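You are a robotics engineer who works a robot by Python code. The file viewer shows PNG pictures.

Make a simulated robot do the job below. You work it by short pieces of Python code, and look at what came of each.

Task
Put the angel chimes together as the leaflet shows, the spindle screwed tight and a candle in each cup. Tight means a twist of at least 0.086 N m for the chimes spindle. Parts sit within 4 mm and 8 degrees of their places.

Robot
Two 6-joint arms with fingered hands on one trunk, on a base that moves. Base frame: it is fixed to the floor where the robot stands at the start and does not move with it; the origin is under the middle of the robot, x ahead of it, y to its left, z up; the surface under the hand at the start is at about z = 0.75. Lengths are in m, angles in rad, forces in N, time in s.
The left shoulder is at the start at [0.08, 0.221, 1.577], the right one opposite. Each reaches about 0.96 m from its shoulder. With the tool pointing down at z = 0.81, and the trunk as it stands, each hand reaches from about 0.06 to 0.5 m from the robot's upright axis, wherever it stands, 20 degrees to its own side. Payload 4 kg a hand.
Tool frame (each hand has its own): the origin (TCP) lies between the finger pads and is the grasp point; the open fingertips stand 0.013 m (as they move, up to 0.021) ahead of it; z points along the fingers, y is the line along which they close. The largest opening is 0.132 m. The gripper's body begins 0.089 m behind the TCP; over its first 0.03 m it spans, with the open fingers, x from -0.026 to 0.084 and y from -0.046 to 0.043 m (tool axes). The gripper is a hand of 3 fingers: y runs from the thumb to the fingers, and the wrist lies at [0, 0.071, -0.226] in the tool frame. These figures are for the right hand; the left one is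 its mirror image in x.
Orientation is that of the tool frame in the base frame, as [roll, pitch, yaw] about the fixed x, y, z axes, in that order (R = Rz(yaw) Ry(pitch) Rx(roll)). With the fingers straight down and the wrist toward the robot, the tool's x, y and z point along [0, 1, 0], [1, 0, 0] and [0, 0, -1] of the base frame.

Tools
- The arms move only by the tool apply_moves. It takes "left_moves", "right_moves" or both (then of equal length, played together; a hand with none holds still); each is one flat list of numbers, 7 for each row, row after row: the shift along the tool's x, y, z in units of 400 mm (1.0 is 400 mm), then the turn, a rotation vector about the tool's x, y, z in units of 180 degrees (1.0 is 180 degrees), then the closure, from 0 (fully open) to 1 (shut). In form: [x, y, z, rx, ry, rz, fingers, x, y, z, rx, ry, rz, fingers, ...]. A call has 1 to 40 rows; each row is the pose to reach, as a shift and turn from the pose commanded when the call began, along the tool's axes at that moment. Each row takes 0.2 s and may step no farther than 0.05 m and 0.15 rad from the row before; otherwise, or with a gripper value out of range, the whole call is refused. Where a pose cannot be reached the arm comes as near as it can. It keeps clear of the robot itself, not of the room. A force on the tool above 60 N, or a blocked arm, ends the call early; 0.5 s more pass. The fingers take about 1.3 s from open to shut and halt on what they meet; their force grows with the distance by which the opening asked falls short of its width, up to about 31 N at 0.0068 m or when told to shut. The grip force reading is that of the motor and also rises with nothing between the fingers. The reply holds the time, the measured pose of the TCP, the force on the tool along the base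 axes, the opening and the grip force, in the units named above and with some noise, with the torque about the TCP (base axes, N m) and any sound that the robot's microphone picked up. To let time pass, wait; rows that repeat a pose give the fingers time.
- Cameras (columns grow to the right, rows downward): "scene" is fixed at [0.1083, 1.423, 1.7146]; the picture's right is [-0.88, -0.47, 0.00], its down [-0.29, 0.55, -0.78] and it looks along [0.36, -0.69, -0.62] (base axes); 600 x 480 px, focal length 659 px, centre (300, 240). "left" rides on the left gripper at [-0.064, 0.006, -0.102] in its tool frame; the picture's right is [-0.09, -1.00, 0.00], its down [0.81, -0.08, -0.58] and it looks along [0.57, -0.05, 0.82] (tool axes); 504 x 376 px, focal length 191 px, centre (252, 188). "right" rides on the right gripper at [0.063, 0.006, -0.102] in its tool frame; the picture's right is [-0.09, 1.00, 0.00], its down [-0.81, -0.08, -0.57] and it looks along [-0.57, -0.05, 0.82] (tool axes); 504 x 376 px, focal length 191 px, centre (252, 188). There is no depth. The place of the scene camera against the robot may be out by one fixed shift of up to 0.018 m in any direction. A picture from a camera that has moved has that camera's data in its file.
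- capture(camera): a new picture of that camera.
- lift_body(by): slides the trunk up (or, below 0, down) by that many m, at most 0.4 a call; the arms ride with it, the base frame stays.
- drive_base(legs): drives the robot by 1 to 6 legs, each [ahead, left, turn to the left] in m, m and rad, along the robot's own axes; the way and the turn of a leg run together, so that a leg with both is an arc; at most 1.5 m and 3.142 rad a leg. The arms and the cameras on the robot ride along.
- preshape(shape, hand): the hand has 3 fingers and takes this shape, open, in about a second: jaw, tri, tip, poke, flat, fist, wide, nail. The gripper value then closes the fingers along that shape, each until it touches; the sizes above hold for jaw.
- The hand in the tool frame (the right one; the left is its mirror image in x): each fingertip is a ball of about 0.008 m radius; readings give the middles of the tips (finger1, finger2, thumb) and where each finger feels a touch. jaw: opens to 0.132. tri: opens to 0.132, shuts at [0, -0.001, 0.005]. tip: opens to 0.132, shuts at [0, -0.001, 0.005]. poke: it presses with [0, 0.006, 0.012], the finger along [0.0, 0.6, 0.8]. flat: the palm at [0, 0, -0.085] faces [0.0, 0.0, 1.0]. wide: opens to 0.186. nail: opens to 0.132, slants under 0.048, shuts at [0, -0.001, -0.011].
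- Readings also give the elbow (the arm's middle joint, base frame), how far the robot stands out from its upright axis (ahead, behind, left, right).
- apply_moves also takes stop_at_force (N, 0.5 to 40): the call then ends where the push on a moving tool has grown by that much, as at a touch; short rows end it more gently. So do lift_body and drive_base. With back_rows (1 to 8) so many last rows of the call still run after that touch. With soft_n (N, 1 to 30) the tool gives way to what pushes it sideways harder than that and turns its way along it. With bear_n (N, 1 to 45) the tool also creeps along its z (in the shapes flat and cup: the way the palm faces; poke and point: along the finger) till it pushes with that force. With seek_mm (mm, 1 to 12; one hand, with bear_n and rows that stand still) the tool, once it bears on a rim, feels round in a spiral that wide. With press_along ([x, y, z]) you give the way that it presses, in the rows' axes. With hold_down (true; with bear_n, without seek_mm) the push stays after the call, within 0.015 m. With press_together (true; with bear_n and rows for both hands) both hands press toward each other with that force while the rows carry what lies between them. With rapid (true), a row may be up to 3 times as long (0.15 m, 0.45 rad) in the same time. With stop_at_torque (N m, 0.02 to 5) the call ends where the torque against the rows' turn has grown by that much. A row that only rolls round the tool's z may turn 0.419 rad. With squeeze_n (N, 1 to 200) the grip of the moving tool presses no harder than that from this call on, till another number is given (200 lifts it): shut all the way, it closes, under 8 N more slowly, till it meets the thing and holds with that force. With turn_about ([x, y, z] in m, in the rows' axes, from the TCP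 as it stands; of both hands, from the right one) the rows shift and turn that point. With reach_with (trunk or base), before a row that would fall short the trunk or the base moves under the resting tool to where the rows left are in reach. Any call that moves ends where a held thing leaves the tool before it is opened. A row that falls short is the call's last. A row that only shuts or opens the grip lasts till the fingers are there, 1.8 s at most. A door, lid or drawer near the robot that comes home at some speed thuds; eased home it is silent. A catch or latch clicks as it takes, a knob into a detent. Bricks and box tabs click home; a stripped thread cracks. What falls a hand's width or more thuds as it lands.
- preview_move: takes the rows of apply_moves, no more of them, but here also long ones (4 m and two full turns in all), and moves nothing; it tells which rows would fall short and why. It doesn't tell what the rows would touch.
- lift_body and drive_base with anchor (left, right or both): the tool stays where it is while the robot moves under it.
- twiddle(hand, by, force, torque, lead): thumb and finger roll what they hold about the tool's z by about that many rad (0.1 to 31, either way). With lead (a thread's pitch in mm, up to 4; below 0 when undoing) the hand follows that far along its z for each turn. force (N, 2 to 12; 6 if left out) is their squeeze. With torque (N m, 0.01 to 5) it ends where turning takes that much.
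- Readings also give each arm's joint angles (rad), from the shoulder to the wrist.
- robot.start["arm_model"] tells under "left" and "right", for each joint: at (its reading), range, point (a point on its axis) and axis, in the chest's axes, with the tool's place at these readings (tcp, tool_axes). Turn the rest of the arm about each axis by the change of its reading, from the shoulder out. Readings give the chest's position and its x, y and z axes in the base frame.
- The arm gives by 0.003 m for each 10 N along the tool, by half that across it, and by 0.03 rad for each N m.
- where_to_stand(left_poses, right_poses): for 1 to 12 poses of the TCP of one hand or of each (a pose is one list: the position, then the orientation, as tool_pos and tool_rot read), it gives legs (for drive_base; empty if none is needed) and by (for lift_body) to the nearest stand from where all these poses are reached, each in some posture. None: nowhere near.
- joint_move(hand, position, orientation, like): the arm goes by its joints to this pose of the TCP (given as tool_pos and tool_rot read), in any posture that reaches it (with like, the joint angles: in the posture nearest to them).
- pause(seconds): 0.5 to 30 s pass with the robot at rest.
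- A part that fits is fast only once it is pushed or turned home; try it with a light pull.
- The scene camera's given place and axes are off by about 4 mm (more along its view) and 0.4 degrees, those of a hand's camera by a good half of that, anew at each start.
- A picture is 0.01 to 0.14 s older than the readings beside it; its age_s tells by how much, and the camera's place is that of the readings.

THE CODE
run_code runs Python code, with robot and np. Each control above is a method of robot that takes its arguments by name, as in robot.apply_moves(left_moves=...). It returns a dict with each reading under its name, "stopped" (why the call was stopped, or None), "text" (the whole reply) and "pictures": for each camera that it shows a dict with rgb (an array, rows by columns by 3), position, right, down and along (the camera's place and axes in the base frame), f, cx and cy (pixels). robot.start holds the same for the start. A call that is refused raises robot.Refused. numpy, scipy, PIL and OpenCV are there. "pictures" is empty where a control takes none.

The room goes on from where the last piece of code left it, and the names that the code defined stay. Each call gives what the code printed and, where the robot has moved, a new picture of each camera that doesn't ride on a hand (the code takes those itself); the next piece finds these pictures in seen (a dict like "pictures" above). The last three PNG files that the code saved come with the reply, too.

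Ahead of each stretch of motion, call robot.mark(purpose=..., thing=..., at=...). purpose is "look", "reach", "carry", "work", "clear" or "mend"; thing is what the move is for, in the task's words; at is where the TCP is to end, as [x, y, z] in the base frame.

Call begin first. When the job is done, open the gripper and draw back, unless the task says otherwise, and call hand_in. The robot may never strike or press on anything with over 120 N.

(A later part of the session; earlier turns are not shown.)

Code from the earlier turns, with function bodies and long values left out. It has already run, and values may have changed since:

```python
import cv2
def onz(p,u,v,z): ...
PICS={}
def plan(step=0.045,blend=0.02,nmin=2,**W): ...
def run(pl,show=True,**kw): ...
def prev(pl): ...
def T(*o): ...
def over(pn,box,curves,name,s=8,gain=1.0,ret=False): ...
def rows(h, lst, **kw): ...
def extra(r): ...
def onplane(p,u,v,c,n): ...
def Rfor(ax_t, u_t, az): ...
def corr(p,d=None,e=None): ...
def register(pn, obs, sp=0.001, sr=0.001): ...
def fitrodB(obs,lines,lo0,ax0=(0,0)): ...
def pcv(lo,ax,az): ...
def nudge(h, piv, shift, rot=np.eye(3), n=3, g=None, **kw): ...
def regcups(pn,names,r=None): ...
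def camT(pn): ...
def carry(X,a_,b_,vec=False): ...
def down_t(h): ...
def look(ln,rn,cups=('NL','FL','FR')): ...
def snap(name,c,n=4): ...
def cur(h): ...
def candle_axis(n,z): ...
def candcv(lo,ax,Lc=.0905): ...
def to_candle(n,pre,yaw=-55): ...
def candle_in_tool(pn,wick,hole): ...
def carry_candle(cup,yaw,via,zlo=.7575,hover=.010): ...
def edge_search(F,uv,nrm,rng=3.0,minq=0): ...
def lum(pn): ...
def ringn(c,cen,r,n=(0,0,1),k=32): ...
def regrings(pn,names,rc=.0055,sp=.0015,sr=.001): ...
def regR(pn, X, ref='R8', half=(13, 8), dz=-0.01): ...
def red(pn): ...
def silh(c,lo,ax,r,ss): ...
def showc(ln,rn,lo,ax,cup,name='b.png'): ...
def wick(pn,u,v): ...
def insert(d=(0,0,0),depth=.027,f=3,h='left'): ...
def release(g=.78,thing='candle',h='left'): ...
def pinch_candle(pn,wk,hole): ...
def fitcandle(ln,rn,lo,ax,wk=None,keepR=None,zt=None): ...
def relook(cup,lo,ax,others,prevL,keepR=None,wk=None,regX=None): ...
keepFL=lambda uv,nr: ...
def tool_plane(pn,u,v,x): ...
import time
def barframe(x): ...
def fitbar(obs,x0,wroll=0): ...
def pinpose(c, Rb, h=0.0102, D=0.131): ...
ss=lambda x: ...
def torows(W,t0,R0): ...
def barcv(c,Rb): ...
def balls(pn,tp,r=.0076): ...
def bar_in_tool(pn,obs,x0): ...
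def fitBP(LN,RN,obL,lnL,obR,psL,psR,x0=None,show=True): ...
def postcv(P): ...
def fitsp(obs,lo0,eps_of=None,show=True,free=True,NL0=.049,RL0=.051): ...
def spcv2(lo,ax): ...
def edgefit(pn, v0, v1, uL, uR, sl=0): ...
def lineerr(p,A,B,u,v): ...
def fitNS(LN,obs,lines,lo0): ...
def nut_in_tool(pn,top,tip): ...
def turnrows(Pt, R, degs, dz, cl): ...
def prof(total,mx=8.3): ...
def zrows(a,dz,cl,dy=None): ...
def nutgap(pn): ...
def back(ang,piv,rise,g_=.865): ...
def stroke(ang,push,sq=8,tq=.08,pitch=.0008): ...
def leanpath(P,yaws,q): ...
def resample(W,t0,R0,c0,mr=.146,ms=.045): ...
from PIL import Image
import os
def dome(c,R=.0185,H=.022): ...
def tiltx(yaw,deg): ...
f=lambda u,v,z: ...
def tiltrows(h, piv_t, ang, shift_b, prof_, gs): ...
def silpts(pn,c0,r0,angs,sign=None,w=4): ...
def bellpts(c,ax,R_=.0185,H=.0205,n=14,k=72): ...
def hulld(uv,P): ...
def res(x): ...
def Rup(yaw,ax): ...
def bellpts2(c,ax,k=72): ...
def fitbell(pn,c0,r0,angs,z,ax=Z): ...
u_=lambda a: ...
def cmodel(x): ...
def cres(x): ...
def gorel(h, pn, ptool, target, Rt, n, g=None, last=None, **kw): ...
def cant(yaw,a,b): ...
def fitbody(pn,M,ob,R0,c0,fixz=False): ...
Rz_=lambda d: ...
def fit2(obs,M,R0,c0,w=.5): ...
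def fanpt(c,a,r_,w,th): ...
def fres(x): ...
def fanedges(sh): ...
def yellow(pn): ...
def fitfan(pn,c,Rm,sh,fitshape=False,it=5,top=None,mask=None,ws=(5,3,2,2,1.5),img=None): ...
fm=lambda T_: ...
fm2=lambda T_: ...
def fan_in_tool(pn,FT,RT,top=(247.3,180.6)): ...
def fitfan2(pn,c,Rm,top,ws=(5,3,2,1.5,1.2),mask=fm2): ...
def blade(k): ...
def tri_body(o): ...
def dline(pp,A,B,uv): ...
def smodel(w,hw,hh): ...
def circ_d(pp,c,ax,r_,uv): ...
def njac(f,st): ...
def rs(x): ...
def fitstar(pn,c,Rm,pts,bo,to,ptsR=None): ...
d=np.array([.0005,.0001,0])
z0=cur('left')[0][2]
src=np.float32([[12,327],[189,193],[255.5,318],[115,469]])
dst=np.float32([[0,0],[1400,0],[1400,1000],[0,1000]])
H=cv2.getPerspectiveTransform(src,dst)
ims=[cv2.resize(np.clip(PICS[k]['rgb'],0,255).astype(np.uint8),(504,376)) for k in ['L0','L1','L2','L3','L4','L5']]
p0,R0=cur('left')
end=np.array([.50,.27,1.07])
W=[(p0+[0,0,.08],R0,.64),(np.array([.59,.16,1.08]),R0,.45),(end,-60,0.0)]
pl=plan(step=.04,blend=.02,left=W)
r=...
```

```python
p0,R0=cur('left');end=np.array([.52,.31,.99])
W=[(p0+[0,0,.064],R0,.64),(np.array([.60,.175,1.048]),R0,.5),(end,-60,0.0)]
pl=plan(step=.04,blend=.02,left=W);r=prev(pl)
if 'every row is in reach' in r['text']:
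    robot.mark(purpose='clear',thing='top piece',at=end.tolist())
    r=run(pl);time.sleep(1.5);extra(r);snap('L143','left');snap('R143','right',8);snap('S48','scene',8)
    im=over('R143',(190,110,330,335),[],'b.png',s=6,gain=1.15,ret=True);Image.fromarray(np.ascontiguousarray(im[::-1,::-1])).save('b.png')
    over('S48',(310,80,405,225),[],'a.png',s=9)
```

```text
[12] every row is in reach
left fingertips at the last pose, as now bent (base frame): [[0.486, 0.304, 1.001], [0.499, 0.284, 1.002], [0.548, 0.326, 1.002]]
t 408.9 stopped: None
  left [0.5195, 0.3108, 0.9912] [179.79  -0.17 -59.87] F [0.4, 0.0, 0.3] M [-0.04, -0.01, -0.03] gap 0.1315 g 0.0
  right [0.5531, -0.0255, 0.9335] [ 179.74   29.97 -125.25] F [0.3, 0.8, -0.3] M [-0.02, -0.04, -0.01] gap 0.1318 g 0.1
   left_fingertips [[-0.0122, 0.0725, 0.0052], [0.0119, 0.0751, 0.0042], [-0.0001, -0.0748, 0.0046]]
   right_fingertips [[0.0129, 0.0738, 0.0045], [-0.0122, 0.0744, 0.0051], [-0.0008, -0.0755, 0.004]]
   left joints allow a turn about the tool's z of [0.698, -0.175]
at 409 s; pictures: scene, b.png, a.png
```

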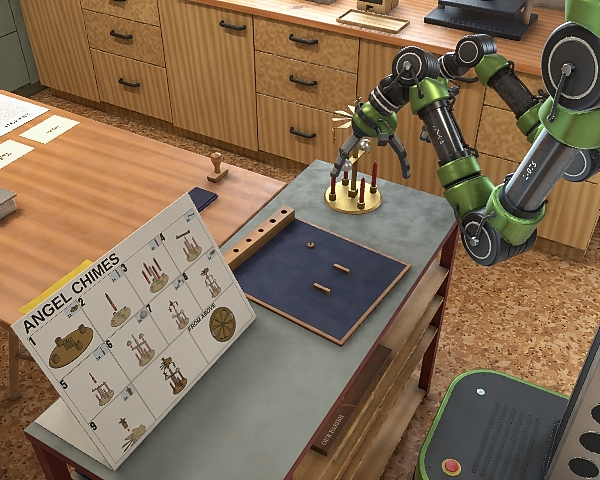

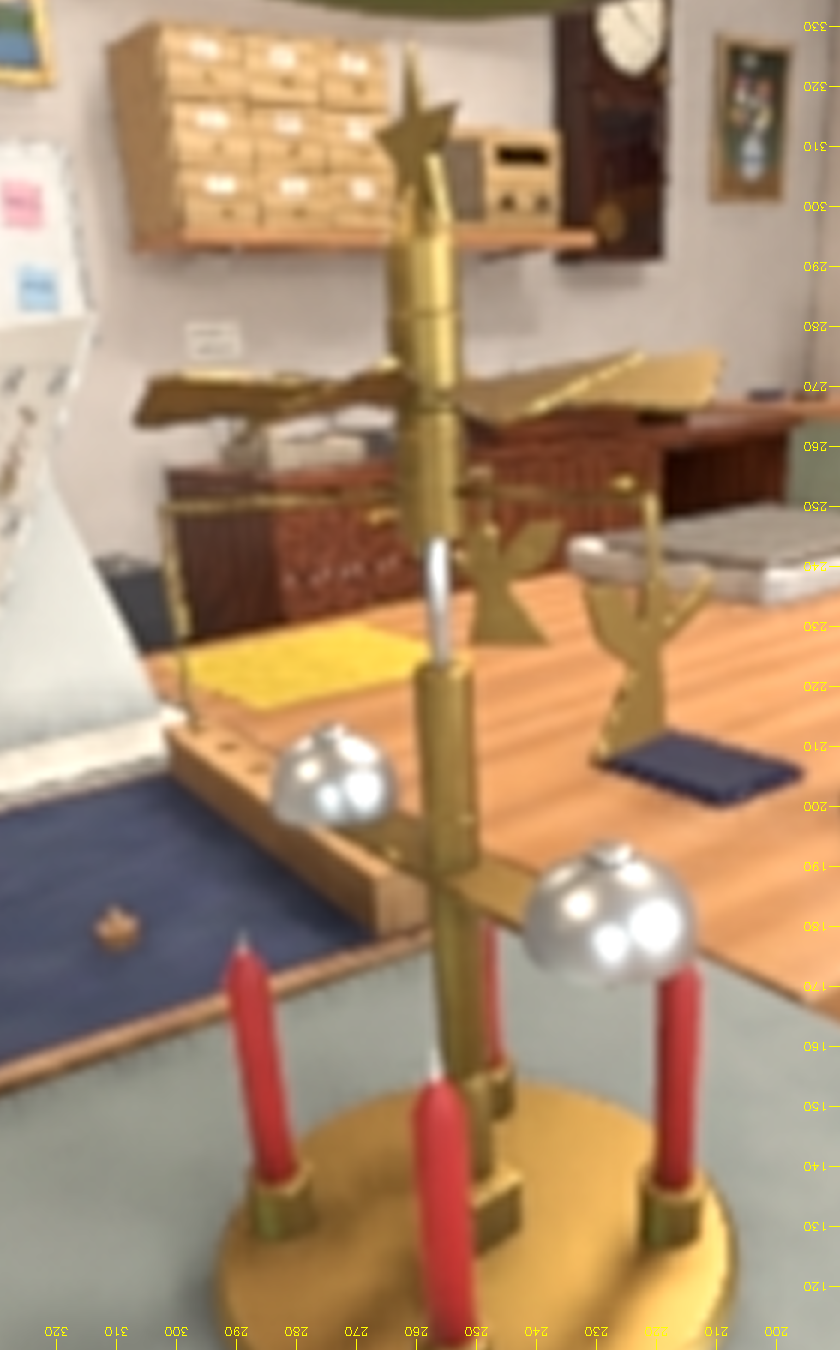

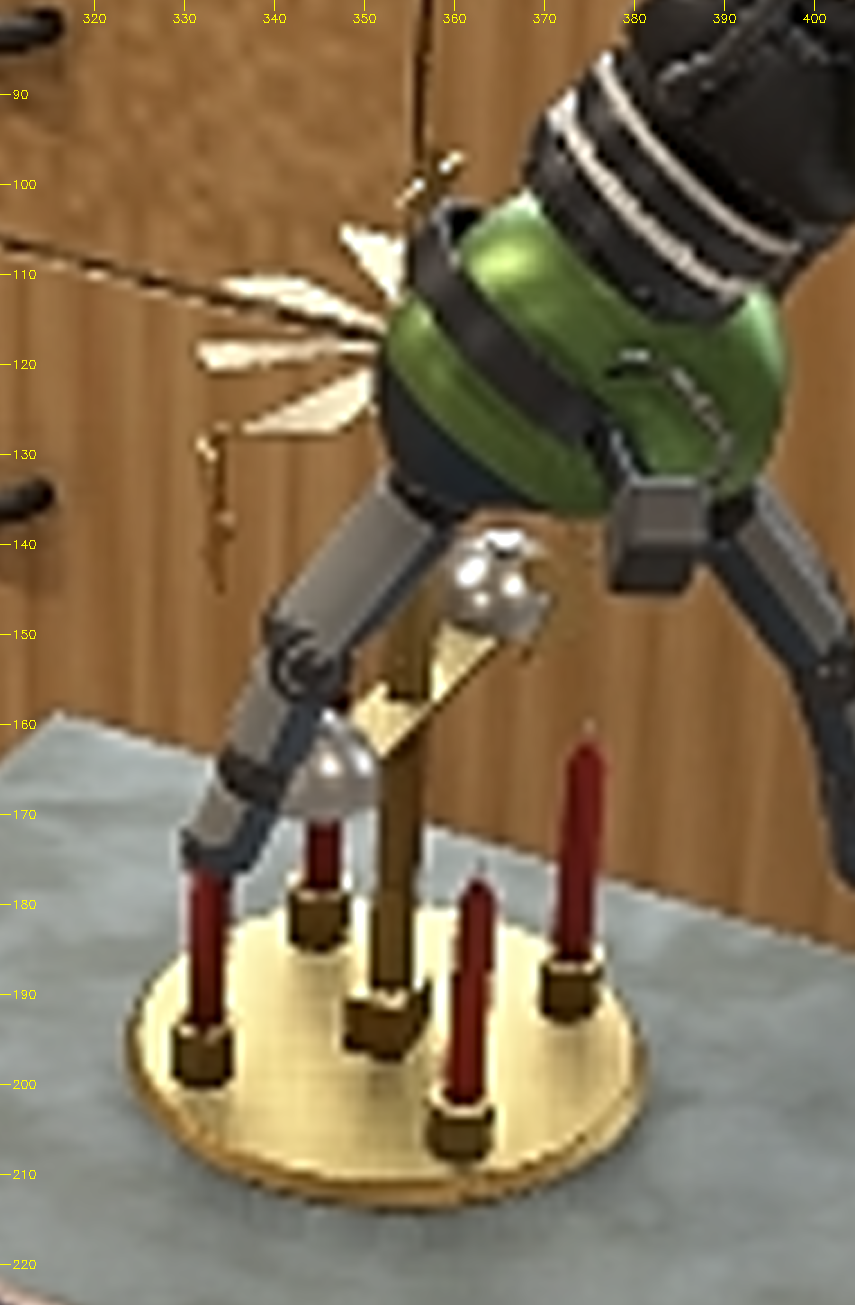

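```python
s0=np.asarray(robot.start['pictures']['scene']['rgb']).astype(np.uint8);s1=np.clip(PICS['S48']['rgb'],0,255).astype(np.uint8)
Image.fromarray(np.hstack([cv2.resize(a[120:400,150:480],None,fx=2.4,fy=2.4,interpolation=cv2.INTER_CUBIC) for a in (s0,s1)])).save('a.png')
g0=cv2.cvtColor(s0,cv2.COLOR_RGB2GRAY).astype(np.float32);g1=cv2.cvtColor(s1,cv2.COLOR_RGB2GRAY).astype(np.float32);sc=corr('S48')
for nm,(u,v) in {'tray near-left corner':(342,343),'tray near-right corner':(408,266),'base rim':(345,211),'leaflet corner':(250,318),'stamp':(216,168)}.items():
    tp=g1[v-7:v+8,u-9:u+10];m=cv2.matchTemplate(g0[v-30:v+31,u-30:u+31],tp,cv2.TM_CCOEFF_NORMED);j,i=np.unravel_index(m.argmax(),m.shape)
    u0,v0=u-30+i+9,v-30+j+7;print(nm,round(float(m.max()),2),(onz(sc,u,v,.757)-onz(sc,u0,v0,.757)).round(3))
q=corr('R143');n=u_(np.radians(52));P=[onplane(q,u,v,np.array([.645,.094,1]),n) for u,v in [(256,223),(258.5,282),(260.8,326)]];print(np.round(P,4))
```

```text
tray near-left corner 0.89 [-0.006  0.003 -0.   ]
tray near-right corner 0.95 [-0.016  0.004  0.   ]
base rim 0.72 [0.014 0.062 0.   ]
leaflet corner 1.0 [0. 0. 0.]
stamp 1.0 [0. 0. 0.]
[[0.643  0.0956 0.9235]
 [0.6438 0.095  0.9959]
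 [0.6439 0.0949 1.0397]]
at 409 s; pictures: a.png
```

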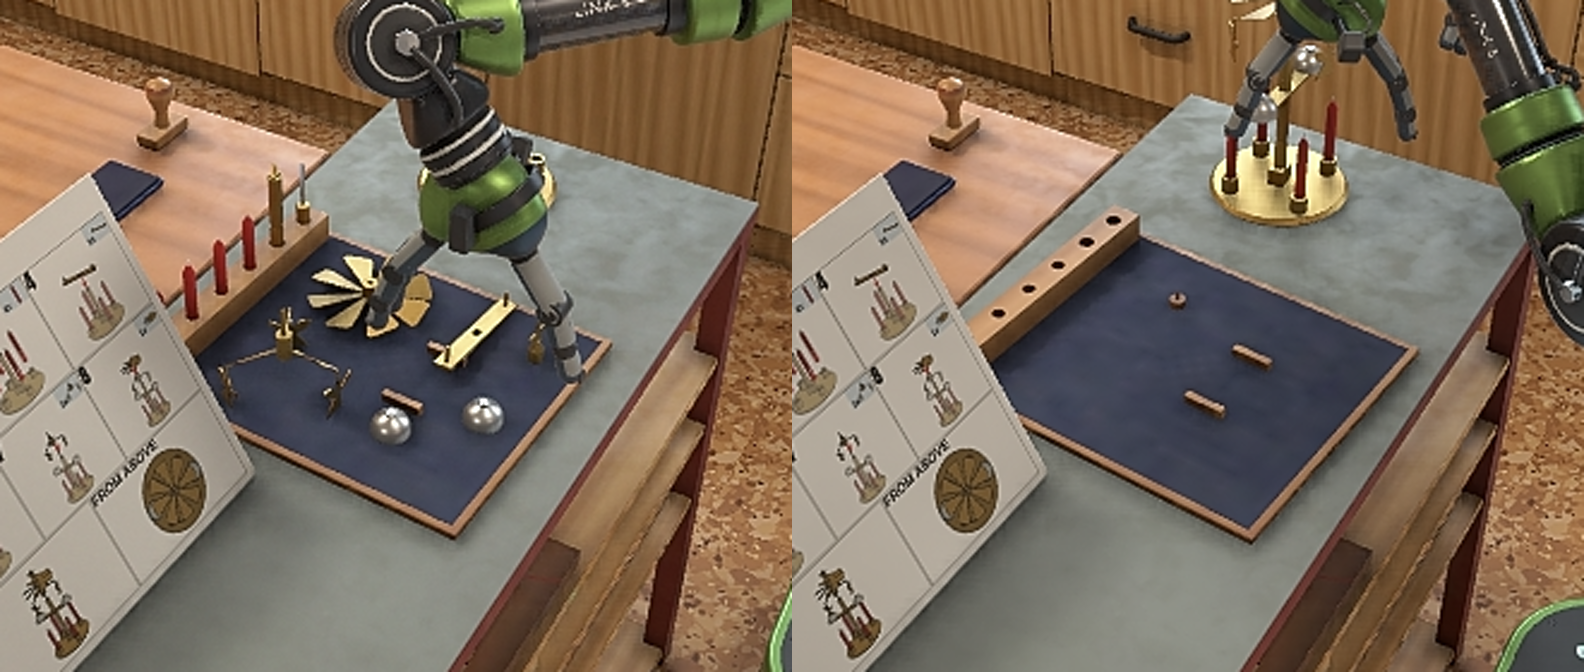

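Request:
hand_in()

```text
Handed in.
```

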